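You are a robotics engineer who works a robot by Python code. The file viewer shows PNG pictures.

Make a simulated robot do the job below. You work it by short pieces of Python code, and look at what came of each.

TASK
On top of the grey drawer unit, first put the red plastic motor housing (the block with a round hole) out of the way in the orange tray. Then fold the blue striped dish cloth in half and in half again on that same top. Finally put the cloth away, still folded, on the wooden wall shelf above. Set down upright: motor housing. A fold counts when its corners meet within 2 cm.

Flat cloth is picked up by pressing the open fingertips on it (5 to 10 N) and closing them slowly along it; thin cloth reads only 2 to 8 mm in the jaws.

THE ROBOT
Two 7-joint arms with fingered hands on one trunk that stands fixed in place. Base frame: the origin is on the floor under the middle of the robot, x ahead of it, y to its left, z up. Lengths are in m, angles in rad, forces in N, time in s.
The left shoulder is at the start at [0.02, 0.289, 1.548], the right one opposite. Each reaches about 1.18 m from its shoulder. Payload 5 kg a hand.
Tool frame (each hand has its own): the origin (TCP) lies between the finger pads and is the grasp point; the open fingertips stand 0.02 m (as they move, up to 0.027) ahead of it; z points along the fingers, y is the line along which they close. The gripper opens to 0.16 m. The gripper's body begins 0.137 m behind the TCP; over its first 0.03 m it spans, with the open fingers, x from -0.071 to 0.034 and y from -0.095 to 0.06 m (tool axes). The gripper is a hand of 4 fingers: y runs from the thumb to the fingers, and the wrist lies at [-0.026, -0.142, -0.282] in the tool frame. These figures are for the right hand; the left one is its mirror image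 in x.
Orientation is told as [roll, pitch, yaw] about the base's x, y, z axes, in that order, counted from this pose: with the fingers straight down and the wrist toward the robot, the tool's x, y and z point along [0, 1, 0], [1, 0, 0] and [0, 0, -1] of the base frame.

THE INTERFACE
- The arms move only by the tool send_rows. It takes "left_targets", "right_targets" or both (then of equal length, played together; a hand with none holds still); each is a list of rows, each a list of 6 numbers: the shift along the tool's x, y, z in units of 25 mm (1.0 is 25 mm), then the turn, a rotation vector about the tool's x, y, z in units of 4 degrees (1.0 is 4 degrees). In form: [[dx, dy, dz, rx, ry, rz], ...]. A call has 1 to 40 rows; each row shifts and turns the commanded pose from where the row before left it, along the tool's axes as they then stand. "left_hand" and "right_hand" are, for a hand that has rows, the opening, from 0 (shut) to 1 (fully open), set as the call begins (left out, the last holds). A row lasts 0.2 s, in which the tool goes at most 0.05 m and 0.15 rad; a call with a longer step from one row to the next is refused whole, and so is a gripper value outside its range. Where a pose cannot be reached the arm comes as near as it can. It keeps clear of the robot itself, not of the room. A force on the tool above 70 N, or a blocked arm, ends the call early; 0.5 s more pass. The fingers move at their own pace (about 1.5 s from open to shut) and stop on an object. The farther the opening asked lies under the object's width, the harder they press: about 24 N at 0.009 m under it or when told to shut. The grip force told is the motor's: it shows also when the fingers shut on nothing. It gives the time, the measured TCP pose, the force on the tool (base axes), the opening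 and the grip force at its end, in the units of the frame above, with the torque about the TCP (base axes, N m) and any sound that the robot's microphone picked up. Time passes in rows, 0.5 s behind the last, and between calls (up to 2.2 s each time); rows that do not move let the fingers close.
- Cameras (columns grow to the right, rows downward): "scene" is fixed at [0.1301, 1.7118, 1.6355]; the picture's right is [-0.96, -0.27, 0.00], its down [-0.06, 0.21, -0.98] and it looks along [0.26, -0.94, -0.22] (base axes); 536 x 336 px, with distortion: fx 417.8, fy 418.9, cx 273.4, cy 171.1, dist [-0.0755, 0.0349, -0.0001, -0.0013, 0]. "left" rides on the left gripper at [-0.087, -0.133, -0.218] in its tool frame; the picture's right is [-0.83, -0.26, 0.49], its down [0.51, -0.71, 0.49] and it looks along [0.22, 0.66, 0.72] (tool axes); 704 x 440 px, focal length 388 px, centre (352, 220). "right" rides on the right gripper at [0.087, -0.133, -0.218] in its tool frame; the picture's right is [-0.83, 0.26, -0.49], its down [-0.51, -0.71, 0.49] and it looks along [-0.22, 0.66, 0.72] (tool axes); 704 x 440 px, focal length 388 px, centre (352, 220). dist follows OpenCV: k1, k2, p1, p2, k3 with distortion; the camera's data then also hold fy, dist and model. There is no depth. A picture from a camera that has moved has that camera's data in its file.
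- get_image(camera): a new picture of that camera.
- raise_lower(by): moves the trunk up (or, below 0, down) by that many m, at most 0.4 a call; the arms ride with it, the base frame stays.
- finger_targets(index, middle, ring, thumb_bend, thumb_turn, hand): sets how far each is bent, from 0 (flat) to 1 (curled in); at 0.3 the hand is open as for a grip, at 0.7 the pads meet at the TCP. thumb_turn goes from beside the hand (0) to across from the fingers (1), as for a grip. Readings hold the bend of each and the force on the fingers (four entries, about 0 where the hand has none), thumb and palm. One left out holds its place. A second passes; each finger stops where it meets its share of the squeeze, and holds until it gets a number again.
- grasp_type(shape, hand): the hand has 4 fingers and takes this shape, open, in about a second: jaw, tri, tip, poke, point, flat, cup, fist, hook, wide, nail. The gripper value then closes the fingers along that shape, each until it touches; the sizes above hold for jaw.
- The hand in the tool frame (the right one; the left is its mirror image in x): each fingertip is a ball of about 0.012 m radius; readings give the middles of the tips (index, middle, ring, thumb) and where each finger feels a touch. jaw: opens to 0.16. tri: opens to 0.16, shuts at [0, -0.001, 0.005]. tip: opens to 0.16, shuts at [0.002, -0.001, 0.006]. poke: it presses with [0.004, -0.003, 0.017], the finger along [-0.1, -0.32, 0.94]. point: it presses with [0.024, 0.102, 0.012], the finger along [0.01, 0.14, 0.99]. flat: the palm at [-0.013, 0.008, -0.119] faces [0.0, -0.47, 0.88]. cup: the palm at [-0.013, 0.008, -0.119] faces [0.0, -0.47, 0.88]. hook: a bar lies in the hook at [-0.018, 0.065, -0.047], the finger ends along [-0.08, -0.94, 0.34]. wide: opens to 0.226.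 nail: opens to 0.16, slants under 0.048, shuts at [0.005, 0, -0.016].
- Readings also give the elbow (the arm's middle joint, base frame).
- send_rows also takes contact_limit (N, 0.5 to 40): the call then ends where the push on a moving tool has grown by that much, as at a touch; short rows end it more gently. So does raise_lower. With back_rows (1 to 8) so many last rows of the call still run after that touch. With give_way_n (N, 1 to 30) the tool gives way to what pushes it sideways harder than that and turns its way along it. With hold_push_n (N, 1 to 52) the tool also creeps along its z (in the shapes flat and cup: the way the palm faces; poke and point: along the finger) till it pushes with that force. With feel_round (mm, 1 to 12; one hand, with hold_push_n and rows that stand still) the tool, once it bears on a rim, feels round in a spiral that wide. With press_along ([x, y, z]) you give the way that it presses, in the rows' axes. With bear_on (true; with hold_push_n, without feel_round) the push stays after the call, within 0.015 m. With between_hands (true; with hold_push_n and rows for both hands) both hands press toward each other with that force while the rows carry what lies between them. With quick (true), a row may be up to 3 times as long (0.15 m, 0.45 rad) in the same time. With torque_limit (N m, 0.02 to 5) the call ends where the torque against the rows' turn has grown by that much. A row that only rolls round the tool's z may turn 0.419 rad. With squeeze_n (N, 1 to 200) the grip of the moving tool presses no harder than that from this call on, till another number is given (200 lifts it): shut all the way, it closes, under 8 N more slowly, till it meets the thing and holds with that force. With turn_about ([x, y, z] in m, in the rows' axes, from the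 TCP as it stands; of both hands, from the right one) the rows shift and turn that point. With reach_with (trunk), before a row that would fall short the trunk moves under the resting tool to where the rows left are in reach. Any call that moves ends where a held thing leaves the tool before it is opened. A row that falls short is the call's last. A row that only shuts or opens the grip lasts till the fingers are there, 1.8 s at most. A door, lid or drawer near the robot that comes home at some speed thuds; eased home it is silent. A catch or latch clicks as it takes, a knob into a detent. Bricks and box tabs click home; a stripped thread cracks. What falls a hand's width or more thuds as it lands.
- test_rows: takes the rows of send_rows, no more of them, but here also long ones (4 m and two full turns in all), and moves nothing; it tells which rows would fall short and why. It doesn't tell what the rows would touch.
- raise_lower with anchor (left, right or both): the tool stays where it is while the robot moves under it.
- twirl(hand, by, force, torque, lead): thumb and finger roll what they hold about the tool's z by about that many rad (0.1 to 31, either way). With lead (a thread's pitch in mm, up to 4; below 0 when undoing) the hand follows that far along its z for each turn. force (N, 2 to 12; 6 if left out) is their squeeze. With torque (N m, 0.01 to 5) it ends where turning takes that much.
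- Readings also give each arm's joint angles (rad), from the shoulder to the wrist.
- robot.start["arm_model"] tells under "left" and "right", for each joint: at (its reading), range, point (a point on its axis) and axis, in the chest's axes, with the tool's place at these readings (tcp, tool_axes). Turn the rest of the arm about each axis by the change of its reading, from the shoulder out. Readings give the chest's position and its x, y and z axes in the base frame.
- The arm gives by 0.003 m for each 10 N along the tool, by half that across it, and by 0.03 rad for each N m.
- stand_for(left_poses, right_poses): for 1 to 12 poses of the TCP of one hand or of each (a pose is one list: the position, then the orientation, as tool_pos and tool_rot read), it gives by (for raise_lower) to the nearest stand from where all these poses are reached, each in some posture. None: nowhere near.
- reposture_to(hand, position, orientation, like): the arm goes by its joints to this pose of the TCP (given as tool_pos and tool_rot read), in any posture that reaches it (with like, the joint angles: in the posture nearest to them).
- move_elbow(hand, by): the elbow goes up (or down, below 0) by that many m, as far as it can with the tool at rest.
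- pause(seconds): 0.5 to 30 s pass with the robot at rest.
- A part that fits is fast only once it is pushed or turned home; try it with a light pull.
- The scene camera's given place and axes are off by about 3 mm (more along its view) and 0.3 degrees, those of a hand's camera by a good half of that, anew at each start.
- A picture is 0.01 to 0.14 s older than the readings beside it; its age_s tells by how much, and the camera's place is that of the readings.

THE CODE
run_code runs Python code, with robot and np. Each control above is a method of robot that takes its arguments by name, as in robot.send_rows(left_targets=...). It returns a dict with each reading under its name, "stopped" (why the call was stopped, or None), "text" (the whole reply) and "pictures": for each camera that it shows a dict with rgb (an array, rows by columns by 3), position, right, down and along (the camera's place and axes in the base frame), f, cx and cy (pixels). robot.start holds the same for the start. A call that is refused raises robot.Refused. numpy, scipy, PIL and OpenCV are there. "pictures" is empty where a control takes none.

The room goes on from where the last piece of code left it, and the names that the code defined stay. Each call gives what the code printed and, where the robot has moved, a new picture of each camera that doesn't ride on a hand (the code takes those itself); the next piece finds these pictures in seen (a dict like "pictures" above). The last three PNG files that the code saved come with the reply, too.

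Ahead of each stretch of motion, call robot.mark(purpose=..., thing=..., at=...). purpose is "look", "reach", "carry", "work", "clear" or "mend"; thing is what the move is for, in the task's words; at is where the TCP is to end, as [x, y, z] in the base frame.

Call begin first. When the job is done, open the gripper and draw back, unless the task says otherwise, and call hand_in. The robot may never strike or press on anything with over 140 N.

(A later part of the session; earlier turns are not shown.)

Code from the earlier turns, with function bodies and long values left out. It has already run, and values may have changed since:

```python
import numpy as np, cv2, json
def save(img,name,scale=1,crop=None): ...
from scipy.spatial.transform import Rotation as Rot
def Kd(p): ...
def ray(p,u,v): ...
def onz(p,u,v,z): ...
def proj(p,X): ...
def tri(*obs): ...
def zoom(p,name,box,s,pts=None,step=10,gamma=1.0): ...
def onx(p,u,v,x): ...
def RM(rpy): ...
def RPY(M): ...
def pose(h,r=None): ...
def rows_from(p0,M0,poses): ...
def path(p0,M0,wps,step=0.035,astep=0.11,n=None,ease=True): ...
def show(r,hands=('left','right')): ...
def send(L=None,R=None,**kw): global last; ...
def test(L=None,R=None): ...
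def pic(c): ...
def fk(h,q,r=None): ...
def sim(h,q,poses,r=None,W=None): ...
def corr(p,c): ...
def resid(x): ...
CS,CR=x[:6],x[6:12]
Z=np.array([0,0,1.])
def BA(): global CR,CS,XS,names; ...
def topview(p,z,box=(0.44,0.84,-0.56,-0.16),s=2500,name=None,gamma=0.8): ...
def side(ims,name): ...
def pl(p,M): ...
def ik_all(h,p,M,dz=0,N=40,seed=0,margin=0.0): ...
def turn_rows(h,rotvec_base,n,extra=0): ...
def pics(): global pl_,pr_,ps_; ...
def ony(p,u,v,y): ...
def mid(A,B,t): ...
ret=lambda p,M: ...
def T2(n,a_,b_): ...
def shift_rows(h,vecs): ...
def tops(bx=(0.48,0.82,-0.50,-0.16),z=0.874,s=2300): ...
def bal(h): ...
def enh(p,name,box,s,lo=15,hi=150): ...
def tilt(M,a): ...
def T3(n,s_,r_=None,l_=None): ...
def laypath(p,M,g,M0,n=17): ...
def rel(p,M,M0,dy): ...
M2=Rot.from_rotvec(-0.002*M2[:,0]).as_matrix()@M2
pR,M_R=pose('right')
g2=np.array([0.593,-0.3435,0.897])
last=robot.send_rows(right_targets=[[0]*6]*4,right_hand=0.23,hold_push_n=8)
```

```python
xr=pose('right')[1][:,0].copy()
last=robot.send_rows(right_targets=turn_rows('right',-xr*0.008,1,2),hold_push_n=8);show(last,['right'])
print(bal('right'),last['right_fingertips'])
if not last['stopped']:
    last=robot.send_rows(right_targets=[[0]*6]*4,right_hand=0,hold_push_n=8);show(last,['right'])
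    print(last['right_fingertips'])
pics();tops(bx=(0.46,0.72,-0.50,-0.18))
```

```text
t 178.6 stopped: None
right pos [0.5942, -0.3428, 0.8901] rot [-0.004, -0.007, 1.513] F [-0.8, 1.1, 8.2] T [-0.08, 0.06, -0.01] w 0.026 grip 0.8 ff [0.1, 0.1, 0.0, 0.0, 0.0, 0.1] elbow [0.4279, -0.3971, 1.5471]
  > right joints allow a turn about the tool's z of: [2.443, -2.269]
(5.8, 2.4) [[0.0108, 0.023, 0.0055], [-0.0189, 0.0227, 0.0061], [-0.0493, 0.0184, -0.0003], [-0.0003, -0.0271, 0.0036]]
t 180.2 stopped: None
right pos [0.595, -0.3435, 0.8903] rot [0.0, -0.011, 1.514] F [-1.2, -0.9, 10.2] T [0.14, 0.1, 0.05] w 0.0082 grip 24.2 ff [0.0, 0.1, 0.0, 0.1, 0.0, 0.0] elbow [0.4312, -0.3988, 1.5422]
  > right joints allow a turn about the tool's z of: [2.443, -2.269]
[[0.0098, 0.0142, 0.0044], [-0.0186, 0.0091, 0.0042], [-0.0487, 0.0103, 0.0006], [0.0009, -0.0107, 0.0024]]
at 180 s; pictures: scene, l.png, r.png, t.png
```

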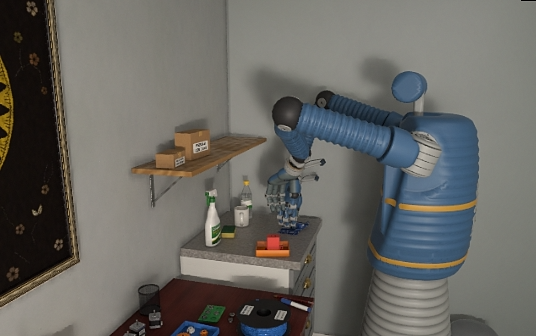

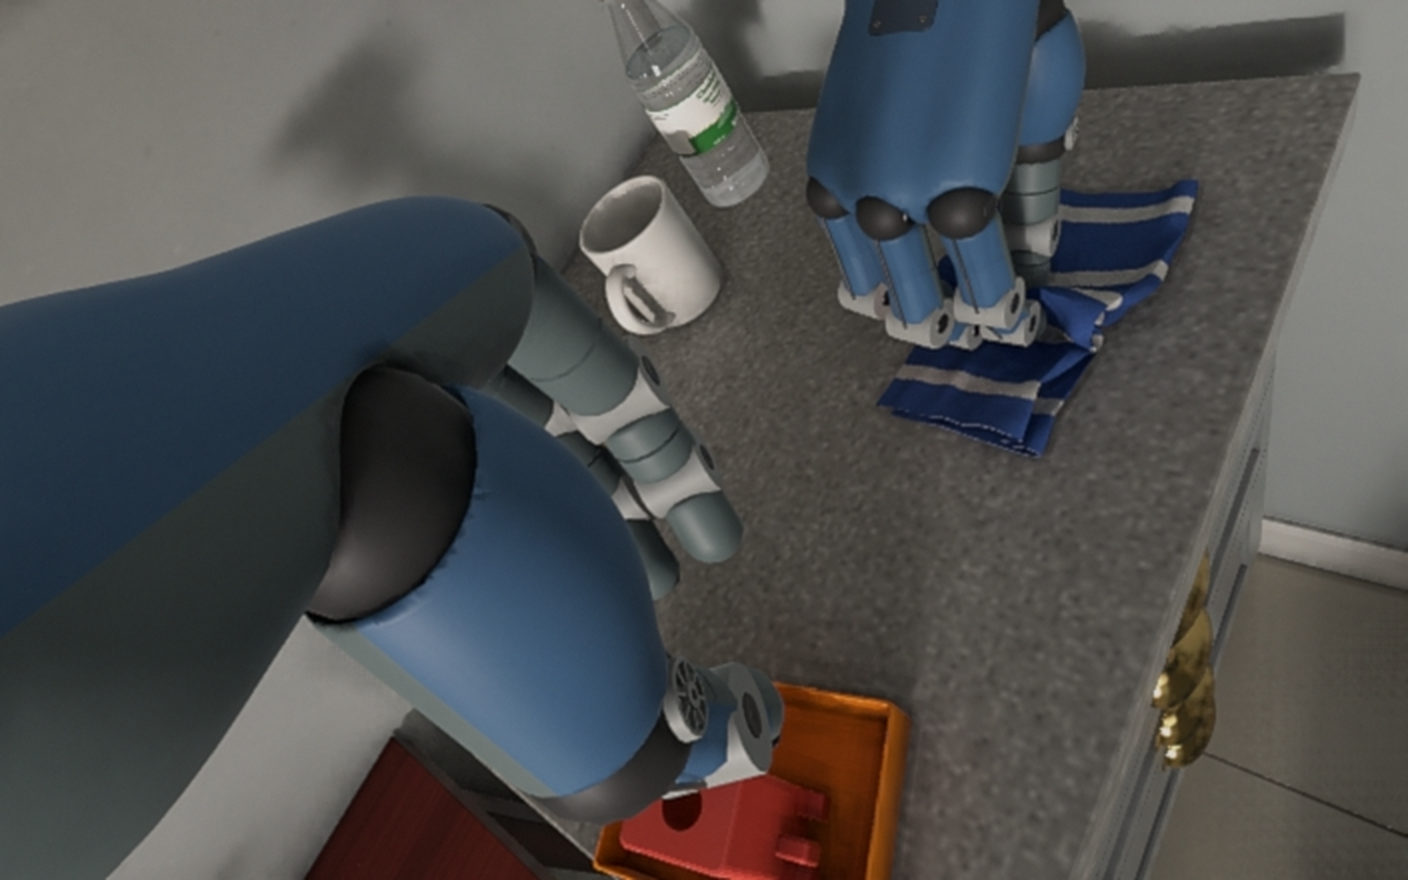

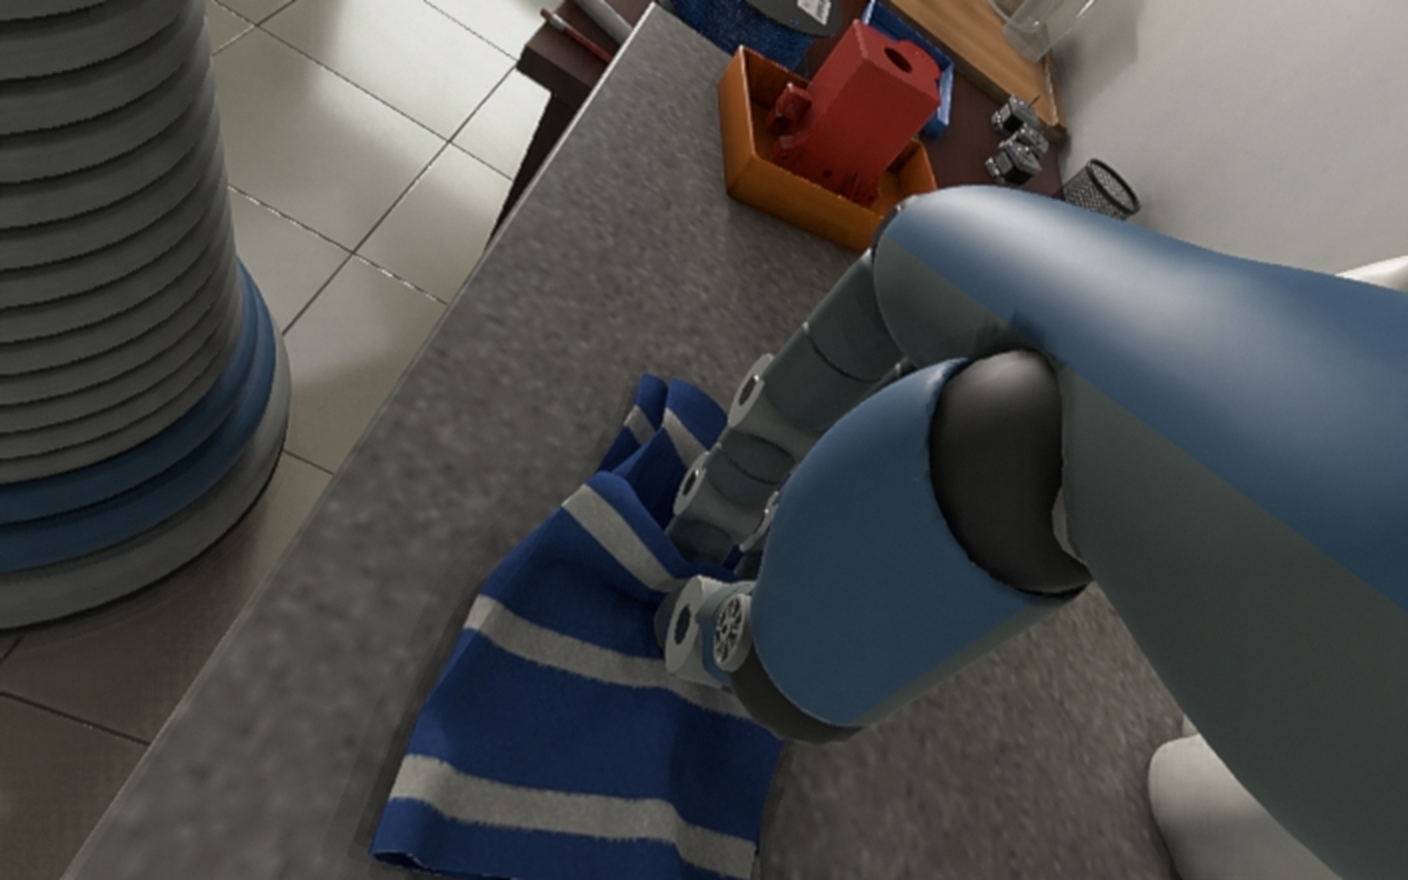

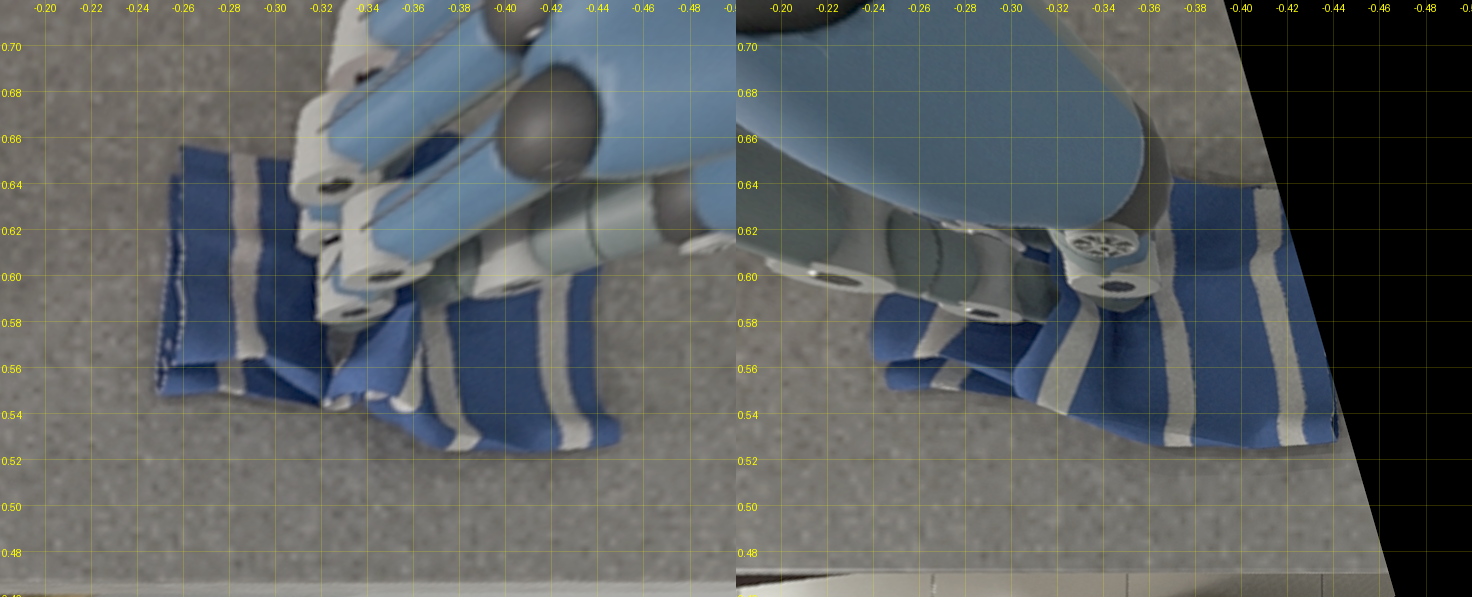

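```python
robot.mark(purpose='work',thing='blue striped dish cloth',at=[0.69,-0.33,1.02])
last=robot.send_rows(right_targets=shift_rows('right',[Z*0.005,Z*0.008,Z*0.011,Z*0.012,Z*0.009]));show(last,['right'])
pics()
zoom(pl_,'z1.png',(410,60,630,260),6,gamma=0.6)
```

```text
t 181.8 stopped: None
right pos [0.5953, -0.3434, 0.9313] rot [0.0, -0.011, 1.514] F [0.5, -0.4, 0.6] T [-0.01, 0.04, -0.01] w 0.0025 grip 23.2 ff [0.0, 0.1, 0.0, 0.0, 0.0, 0.1] elbow [0.4209, -0.3916, 1.5768]
  > right joints allow a turn about the tool's z of: [2.443, -2.094]
at 182 s; pictures: scene, l.png, r.png, z1.png
```

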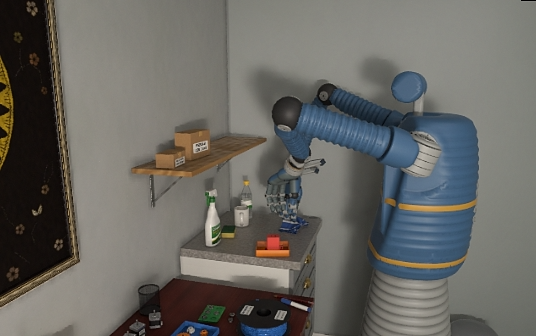

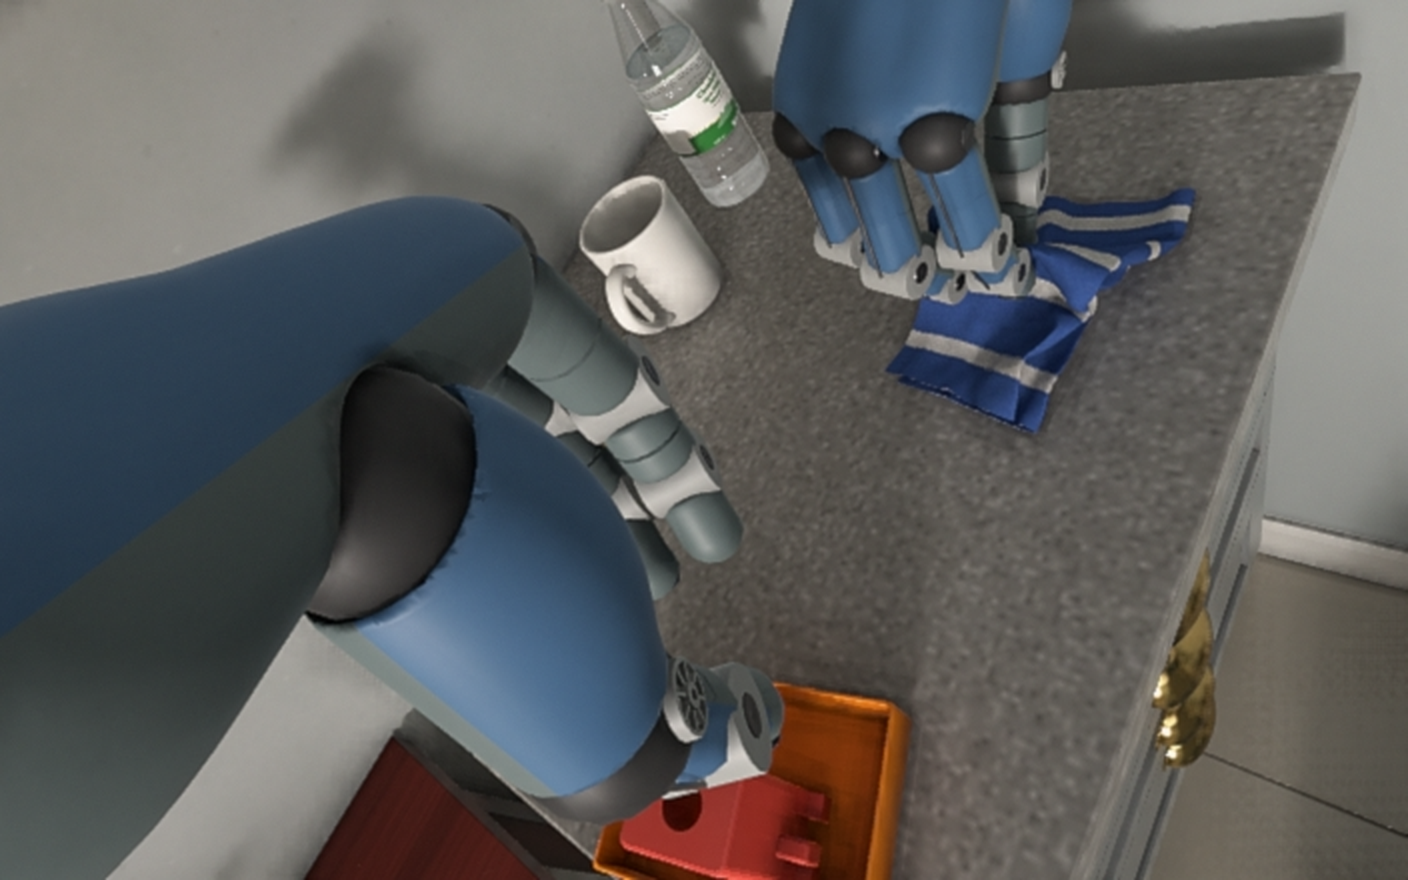

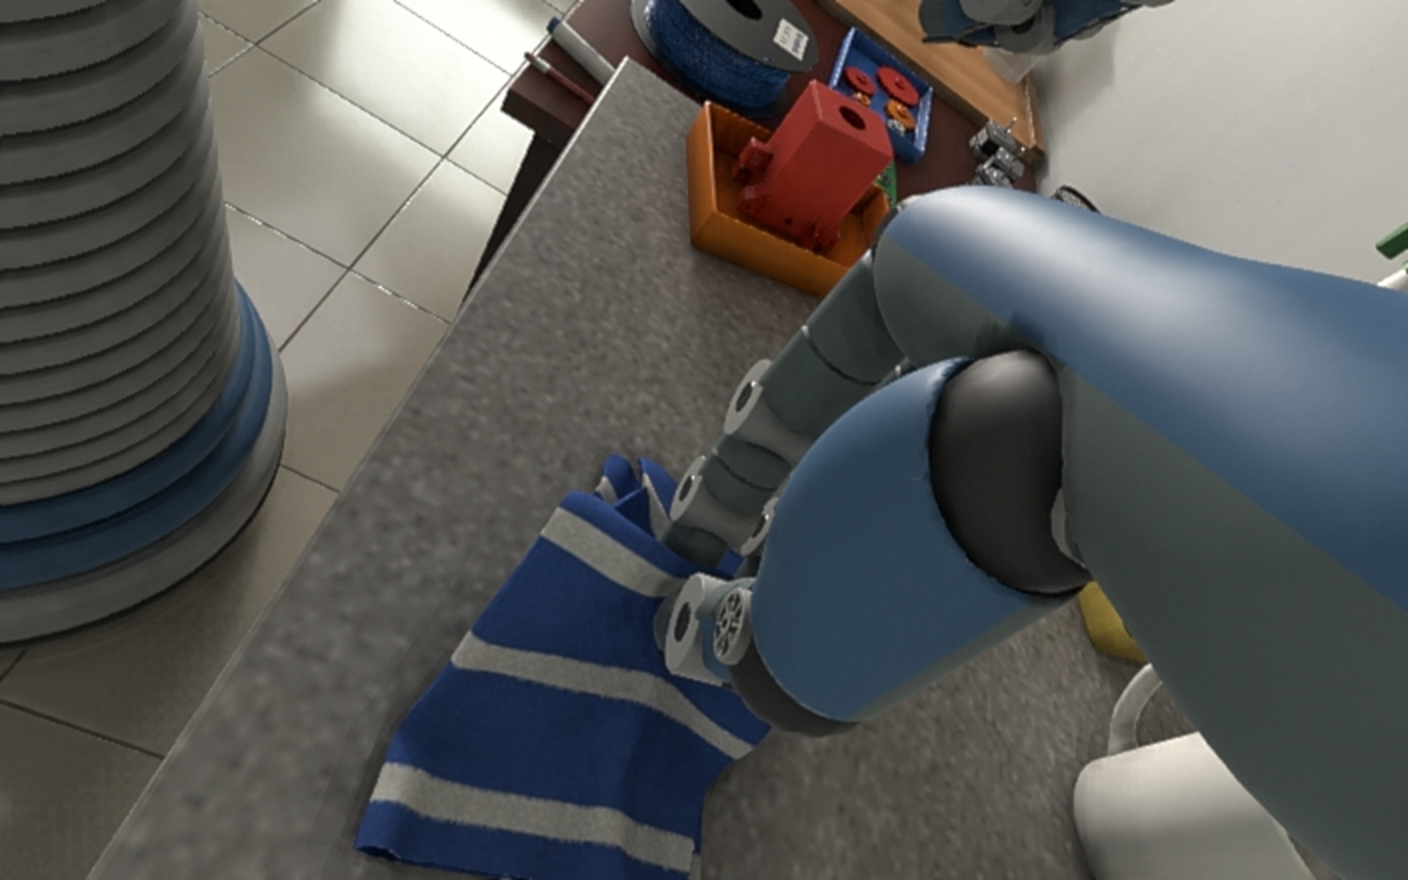

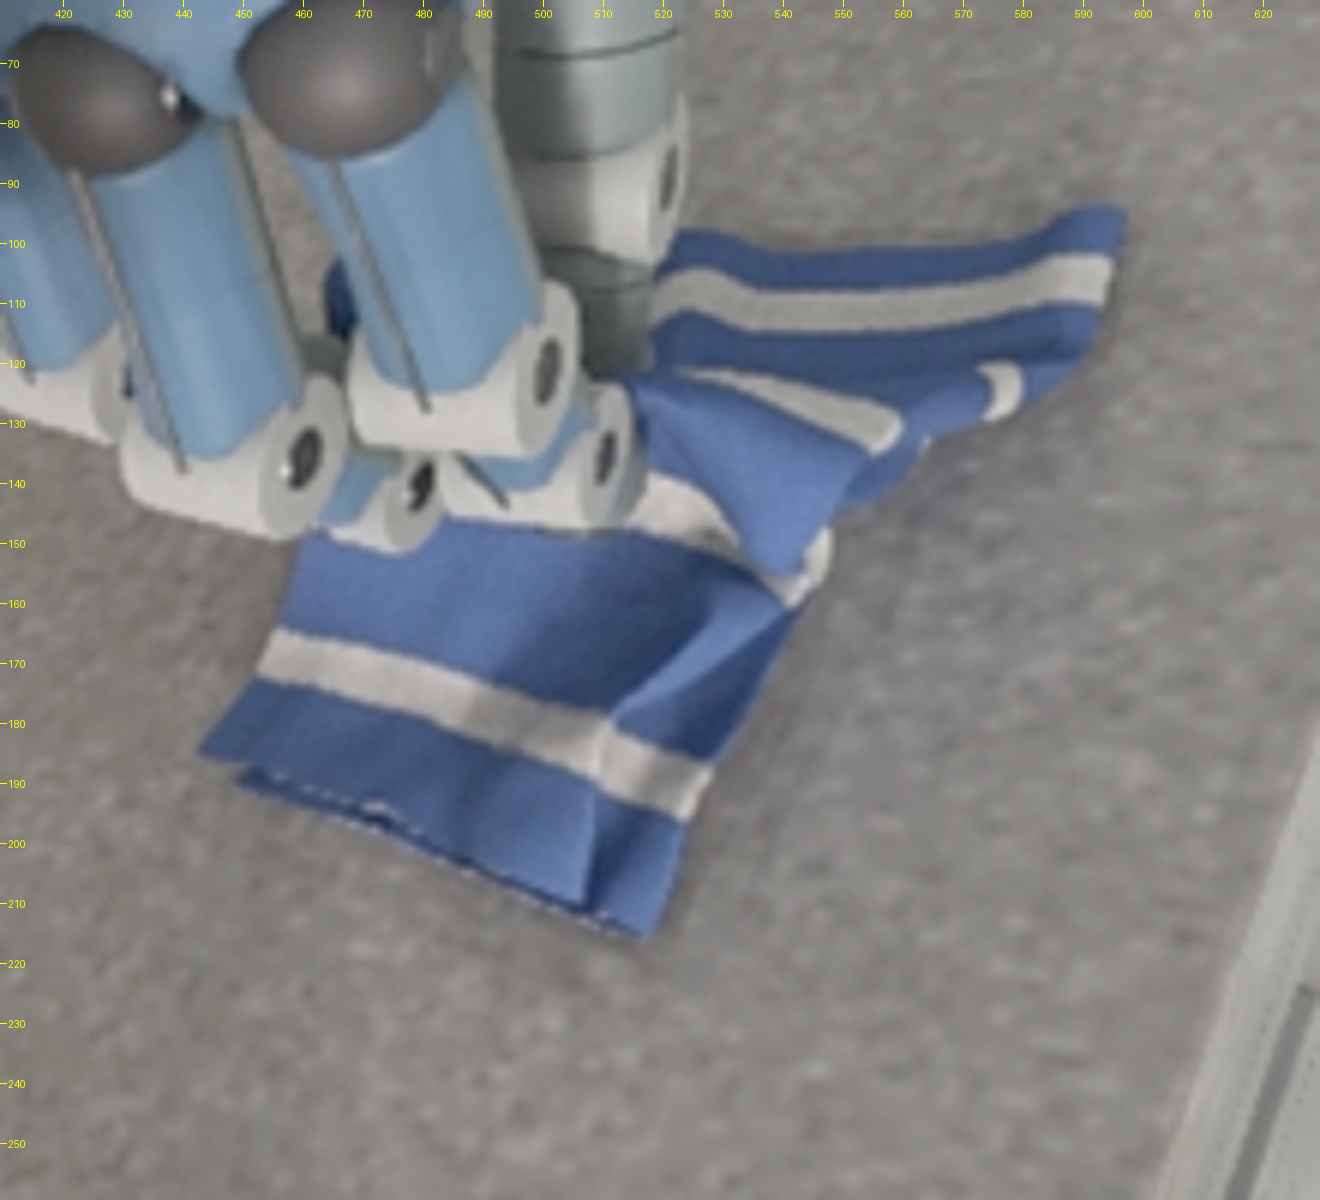

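```python
pR,M_R=pose('right')
h2=np.array([0.675,-0.335,1.025])
Rp=path(pR,M_R,[(np.array([0.598,-0.343,1.005]),RM([0,0,np.radians(84)])),(np.array([0.63,-0.34,1.027]),RM([0,-0.03,np.radians(50)])),(h2,RM([0,-0.12,0]))],step=0.02,astep=0.1,n=20)
print(max(np.linalg.norm(Rot.from_matrix(a[1].T@b[1]).as_rotvec()) for a,b in zip(Rp,Rp[1:])))
test(R=Rp)
s=sim('right',last['right_joint angles'],Rp);print(min(e[1] for q,e in s),s[-1])
if min(e[1] for q,e in s)>-0.51:
    send(R=Rp)
    pics()
    zoom(pl_,'z1.png',(330,30,580,250),5,gamma=0.6)
```

```text
0.10109321545758794
every row is in reach
right fingertips at the last pose, as now bent (base frame): [[0.687, -0.324, 1.021], [0.682, -0.354, 1.022], [0.68, -0.384, 1.026], [0.664, -0.335, 1.022]]
-0.4080059046532478 (array([ 2.301 , -0.0599, -0.2198,  2.0743, -0.4057,  0.5785,  0.4134]), array([ 0.3756, -0.2689,  1.6722]))
t 186.3 stopped: None
right pos [0.673, -0.3347, 1.0258] rot [-0.001, -0.123, 0.0] F [0.3, -0.6, 0.8] T [-0.03, 0.0, -0.02] w 0.0028 grip 23.7 ff [0.1, 0.0, 0.0, 0.0, 0.0, 0.0] elbow [0.3694, -0.2642, 1.6764]
  > right joints allow a turn about the tool's z of: [0.698, -3.665]
at 187 s; pictures: scene, l.png, r.png, z1.png
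```

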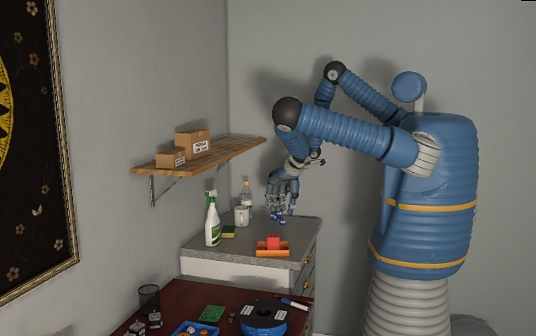

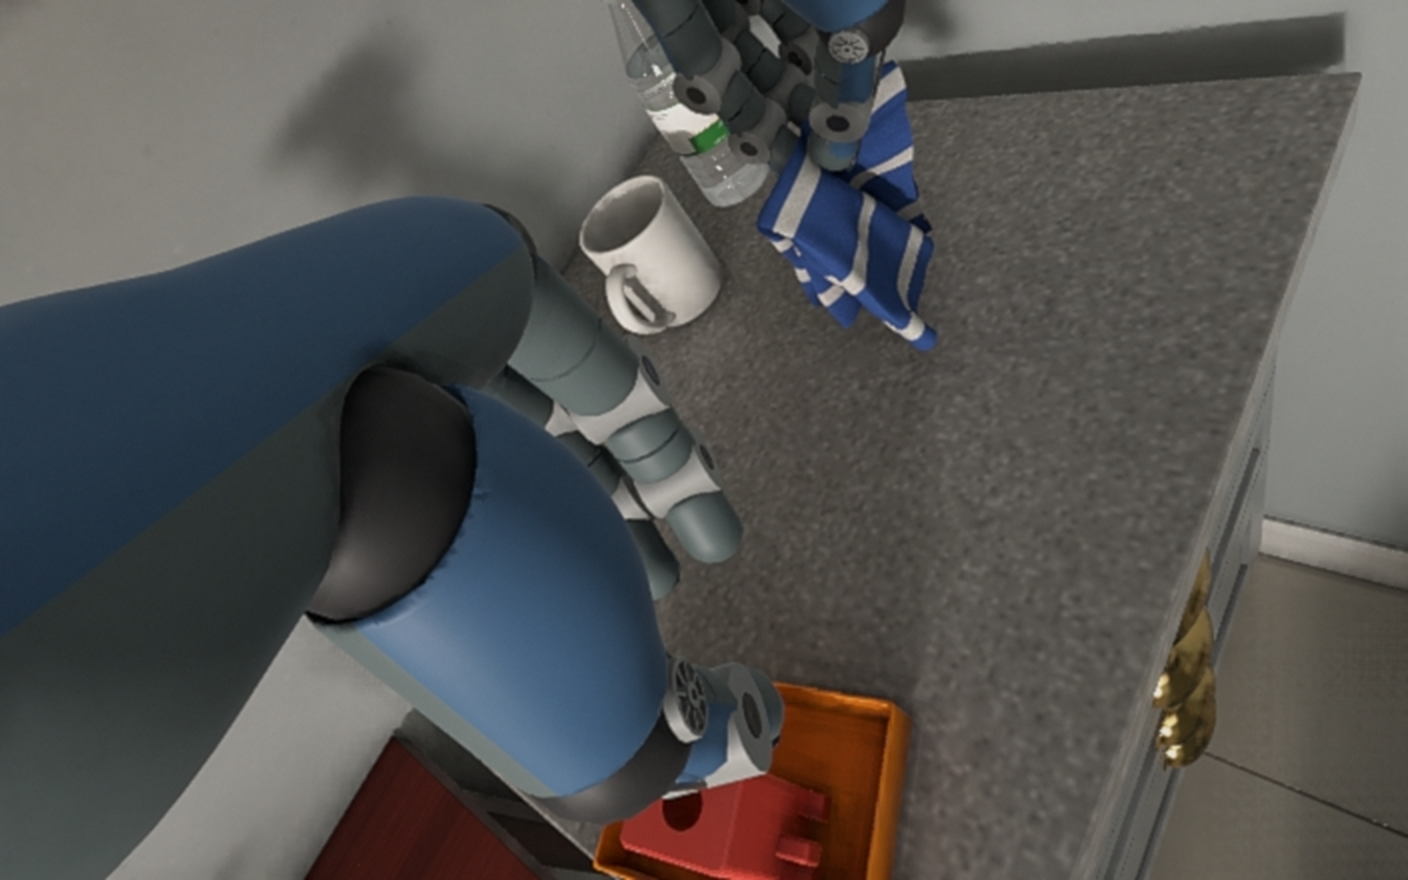

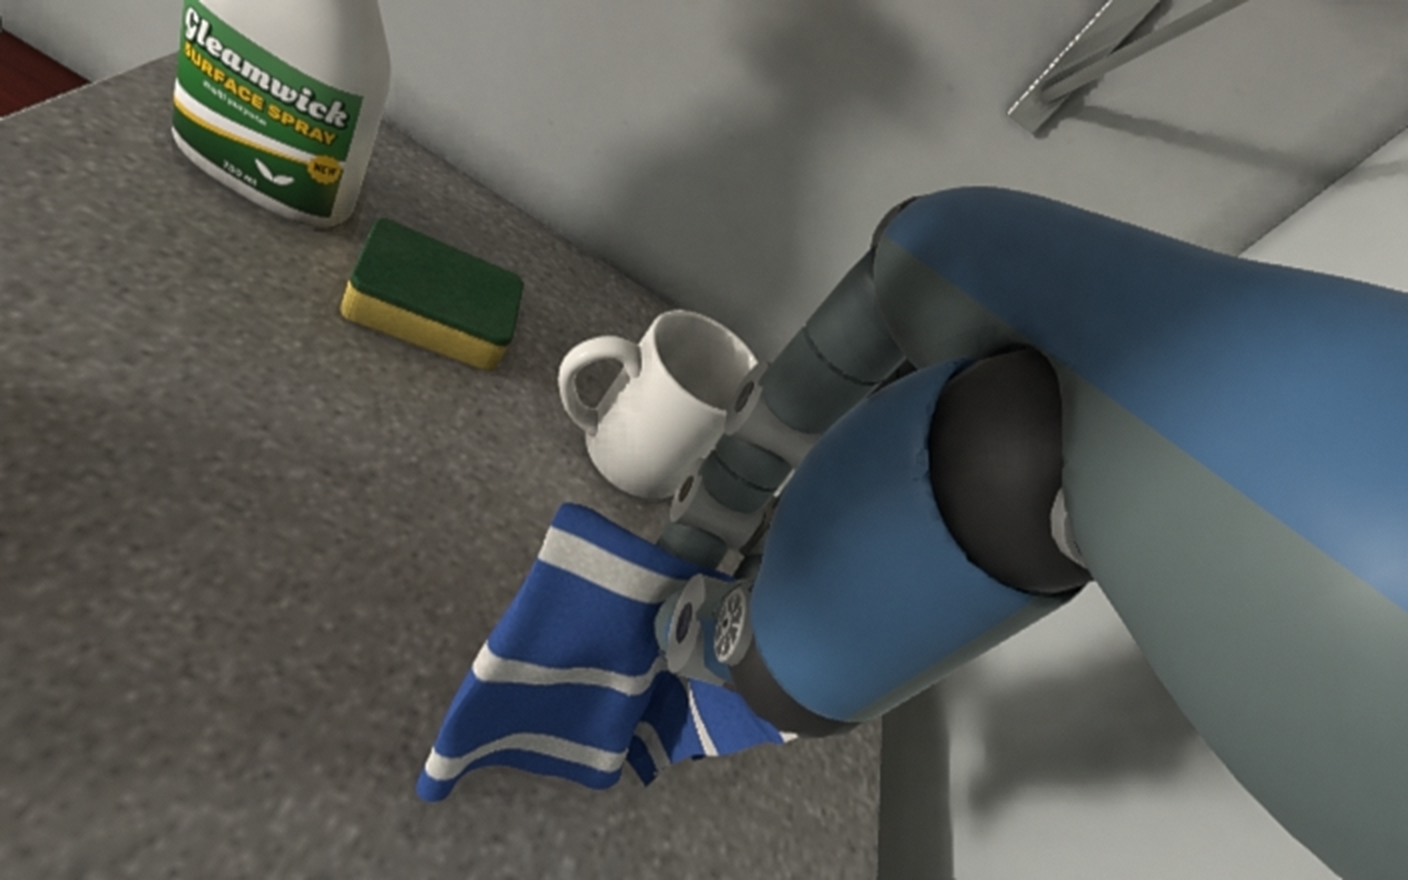

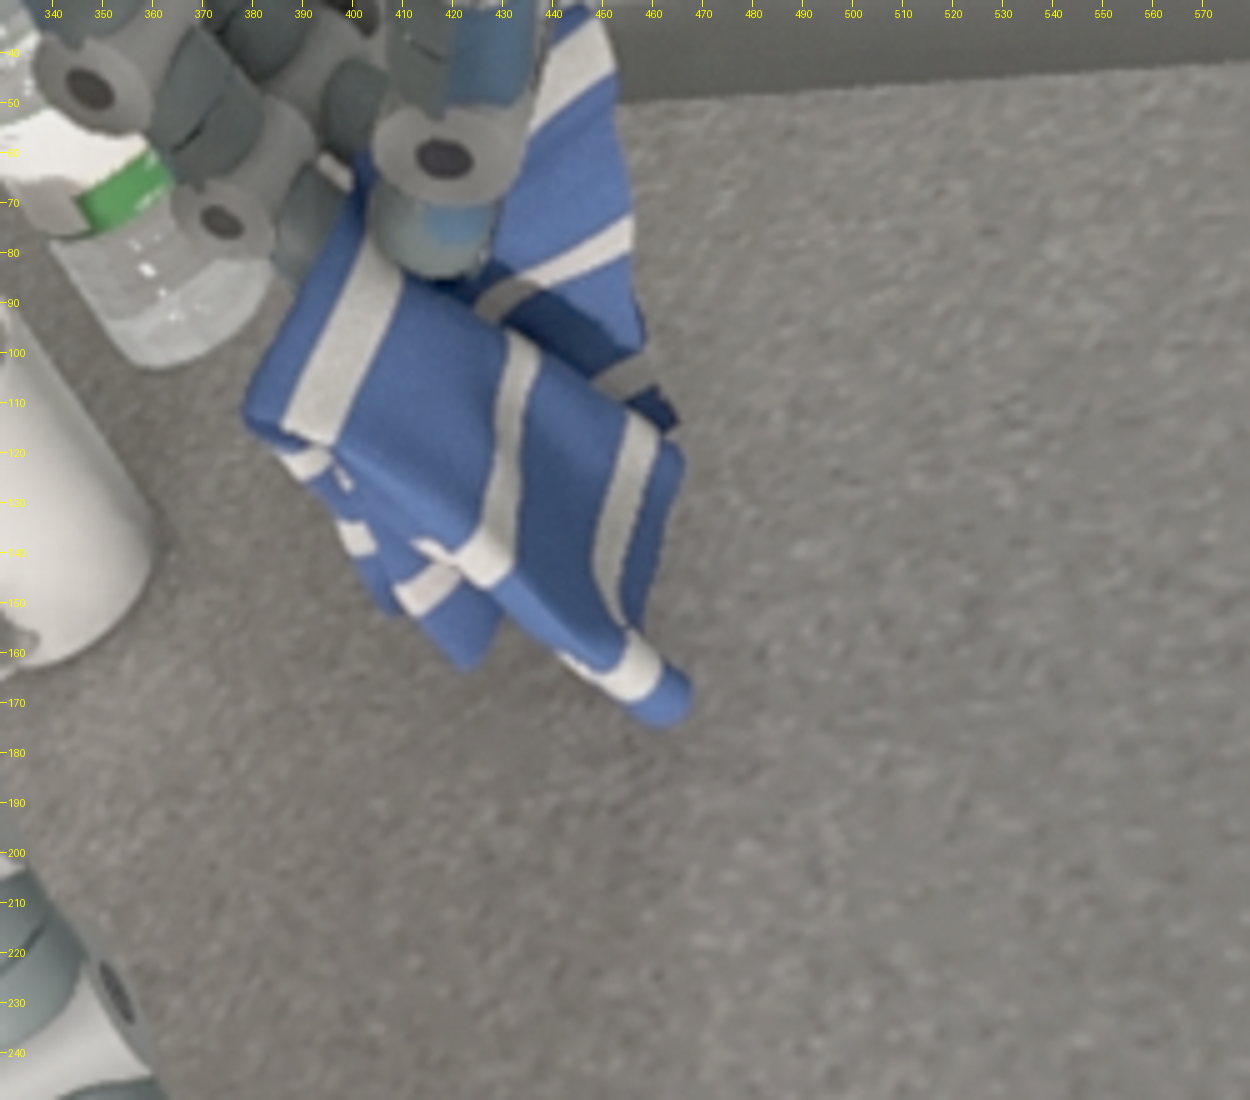

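```python
pics();cr=corr(pr_,CR*0.5);cs=corr(ps_,CS)
zoom(pr_,'z2.png',(190,230,420,420),6,gamma=0.6)
zoom(pl_,'z1.png',(350,20,500,190),7,gamma=0.6)
zoom(ps_,'z3.png',(250,190,310,235),18,gamma=0.7)
T2('near fold corner',(214,398),(463,173));T2('pleat',(303,393),(466,122));T2('free',(323,392),(465,116));T2('spine left end',(281,252),(379,112));T2('s4 fold',(240,333),(428,144));T2('right s5',(394,369),(456,75))
```

```text
near fold corner [ 0.6297 -0.2956  0.8929] [0.0018, 0.0018]
pleat [ 0.6542 -0.3624  0.9062] [0.0014, 0.0014]
free [ 0.6719 -0.3877  0.8873] [0.0011, 0.0011]
spine left end [ 0.6845 -0.2775  1.0193] [0.0006, 0.0006]
s4 fold [ 0.6494 -0.2838  0.9617] [0.0006, 0.0006]
right s5 [ 0.72   -0.4579  0.8935] [0.0055, 0.0055]
at 187 s; pictures: z2.png, z1.png, z3.png
```

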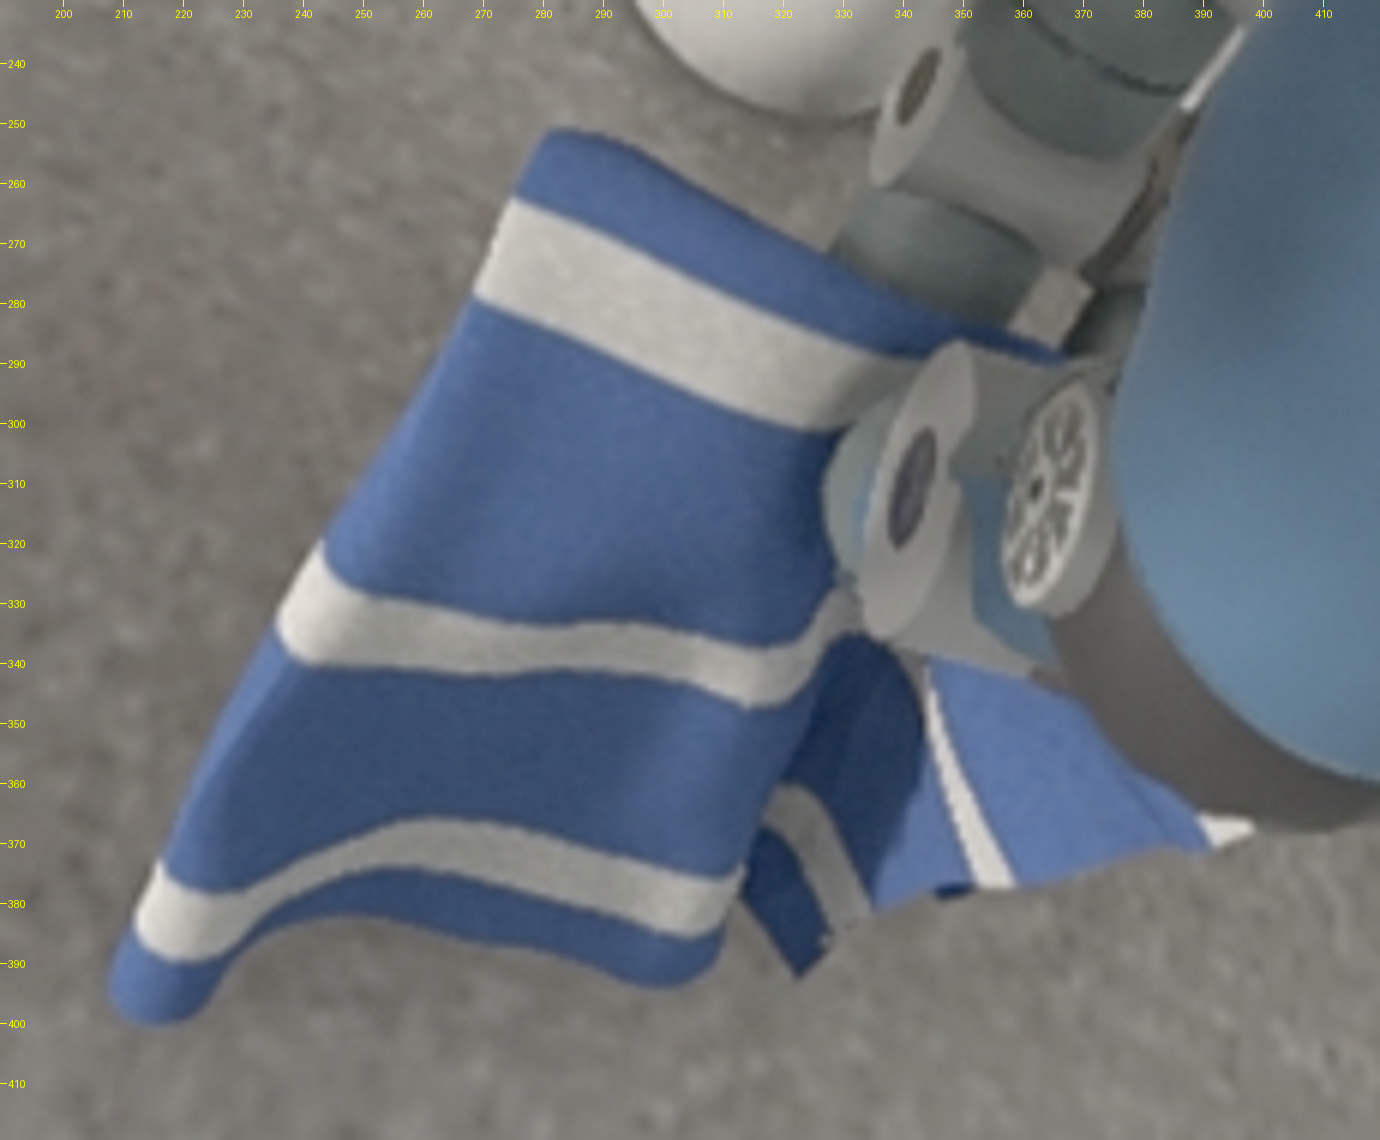

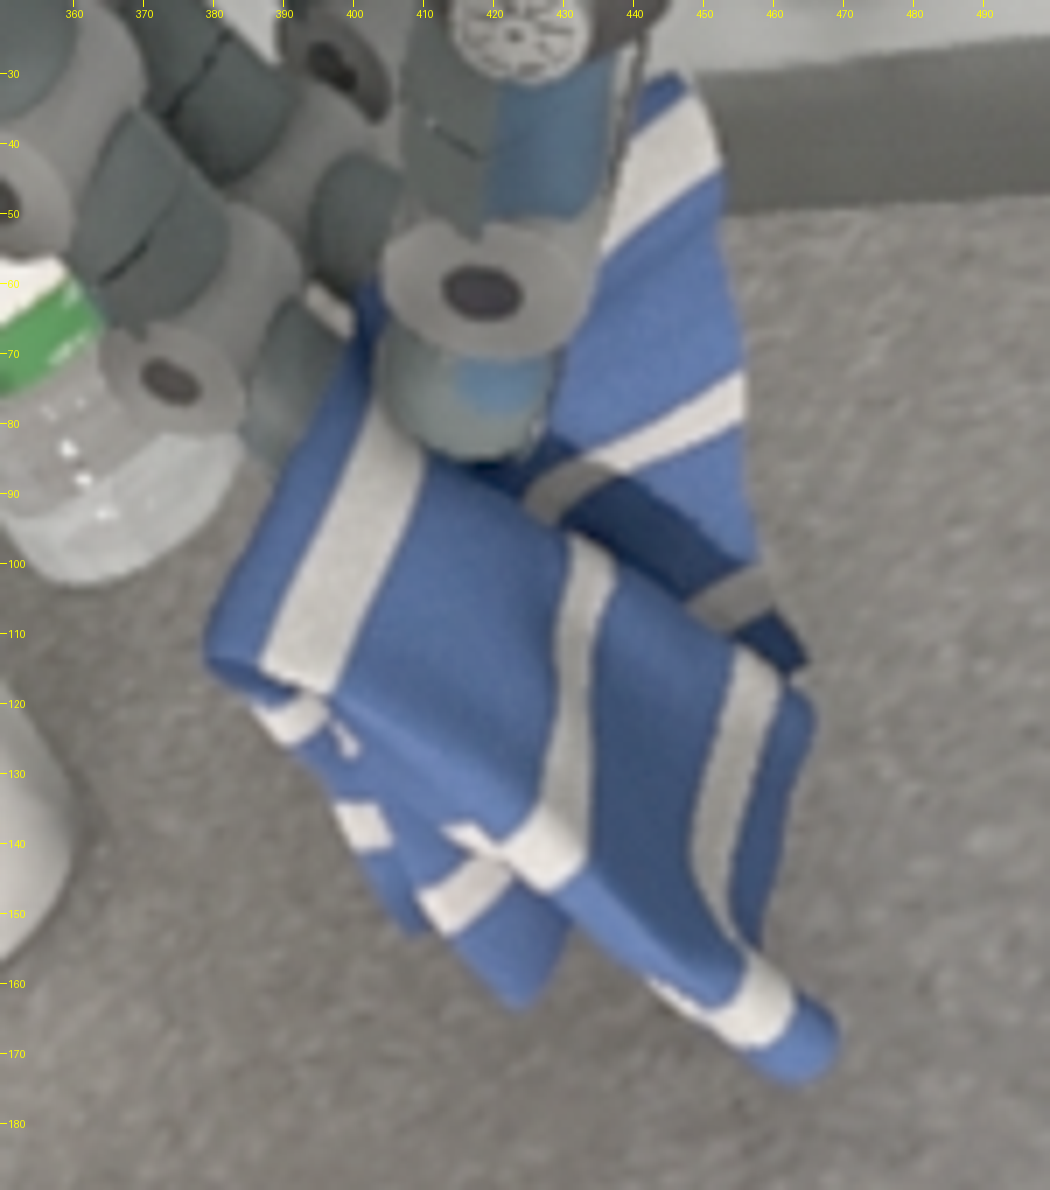

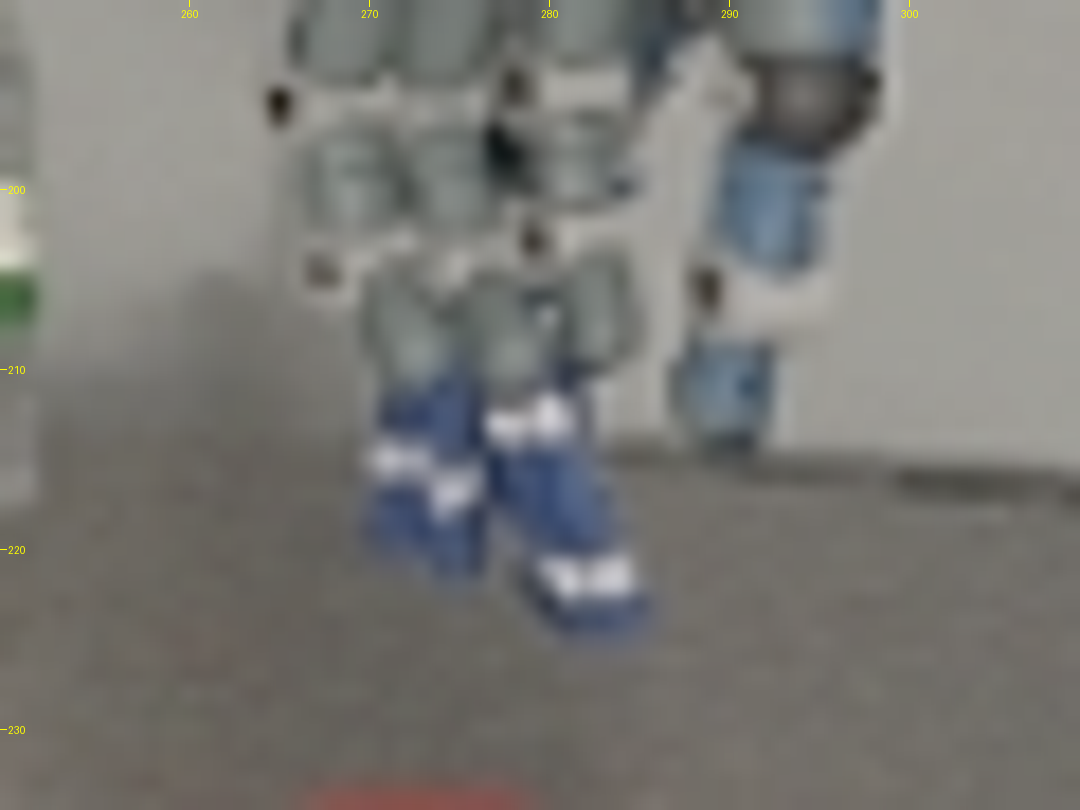

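```python
def TS(n,s_,l_):
    X,e=tri((cs,*s_),(pl_,*l_));print(n,X,e);return X
TS('near fold corner',(283,224.7),(463,173));TS('near s5',(282.5,221.5),(457,163));TS('near s4',(279,212.5),(427,143))
TS('far pleat a',(275,221.5),(423,163));TS('far a s1',(274.7,217),(414,150));TS('far pleat b',(271,220),(408,153));TS('far b s1',(271.5,215),(401,137))
T2('near s5',(218,383),(457,163));T2('near s3',(272,272),(391,117));T2('free s4',(355,377),(456,76));T2('free s5',(331,383),(458,104))
```

```text
near fold corner [ 0.6282 -0.2892  0.9036] [0.0024, 0.0024]
near s5 [ 0.6318 -0.2915  0.92  ] [0.0023, 0.0023]
near s4 [ 0.6475 -0.28    0.9704] [0.0028, 0.0028]
far pleat a [ 0.6723 -0.2838  0.9202] [0.0003, 0.0003]
far a s1 [ 0.6746 -0.2845  0.9447] [0.0008, 0.0008]
far pleat b [ 0.697  -0.2927  0.9237] [0.0011, 0.0011]
far b s1 [ 0.696  -0.2963  0.9508] [0.002, 0.002]
near s5 [ 0.6286 -0.2902  0.921 ] [0.0001, 0.0001]
near s3 [ 0.6733 -0.2789  1.0103] [0.0002, 0.0002]
free s4 [ 0.6525 -0.375   0.9723] [0.0011, 0.0011]
free s5 [ 0.6671 -0.379   0.9207] [0.0003, 0.0003]
at 187 s; pictures: none, as the robot has not moved
```

```python
pR,M_R=pose('right')
robot.mark(purpose='work',thing='blue striped dish cloth',at=[0.57,-0.335,0.905])
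Rp=path(pR,M_R,[(np.array([0.672,-0.335,1.005]),RM([0,-0.60,0]))],n=8)
test(R=Rp+[(np.array([0.57,-0.335,0.905]),RM([0,-0.60,0]))])
s=sim('right',last['right_joint angles'],Rp+[(np.array([0.57,-0.335,0.905]),RM([0,-0.60,0]))]);print(min(e[1] for q,e in s),s[-1])
send(R=Rp)
pics();cr=corr(pr_,CR*0.5);cs=corr(ps_,CS)
zoom(pl_,'z1.png',(350,40,500,210),7,gamma=0.6)
zoom(ps_,'z3.png',(250,190,310,235),18,gamma=0.7)
```

```text
every row is in reach
right fingertips at the last pose, as now bent (base frame): [[0.585, -0.325, 0.906], [0.58, -0.355, 0.904], [0.576, -0.385, 0.907], [0.564, -0.336, 0.897]]
-0.28146907298189716 (array([ 1.7004, -0.0285, -0.2114,  2.2223, -0.0686,  1.7713,  0.1898]), array([ 0.468 , -0.2815,  1.4244]))
t 188.9 stopped: None
right pos [0.6727, -0.3349, 1.0049] rot [0.004, -0.6, -0.001] F [-0.1, -0.2, -0.7] T [-0.03, -0.02, 0.04] w 0.0022 grip 24.7 ff [0.0, 0.0, 0.1, 0.1, 0.1, 0.1] elbow [0.4389, -0.2564, 1.5569]
  > right joints allow a turn about the tool's z of: [6.283, -3.665]
at 190 s; pictures: scene, r.png, z1.png, z3.png
```

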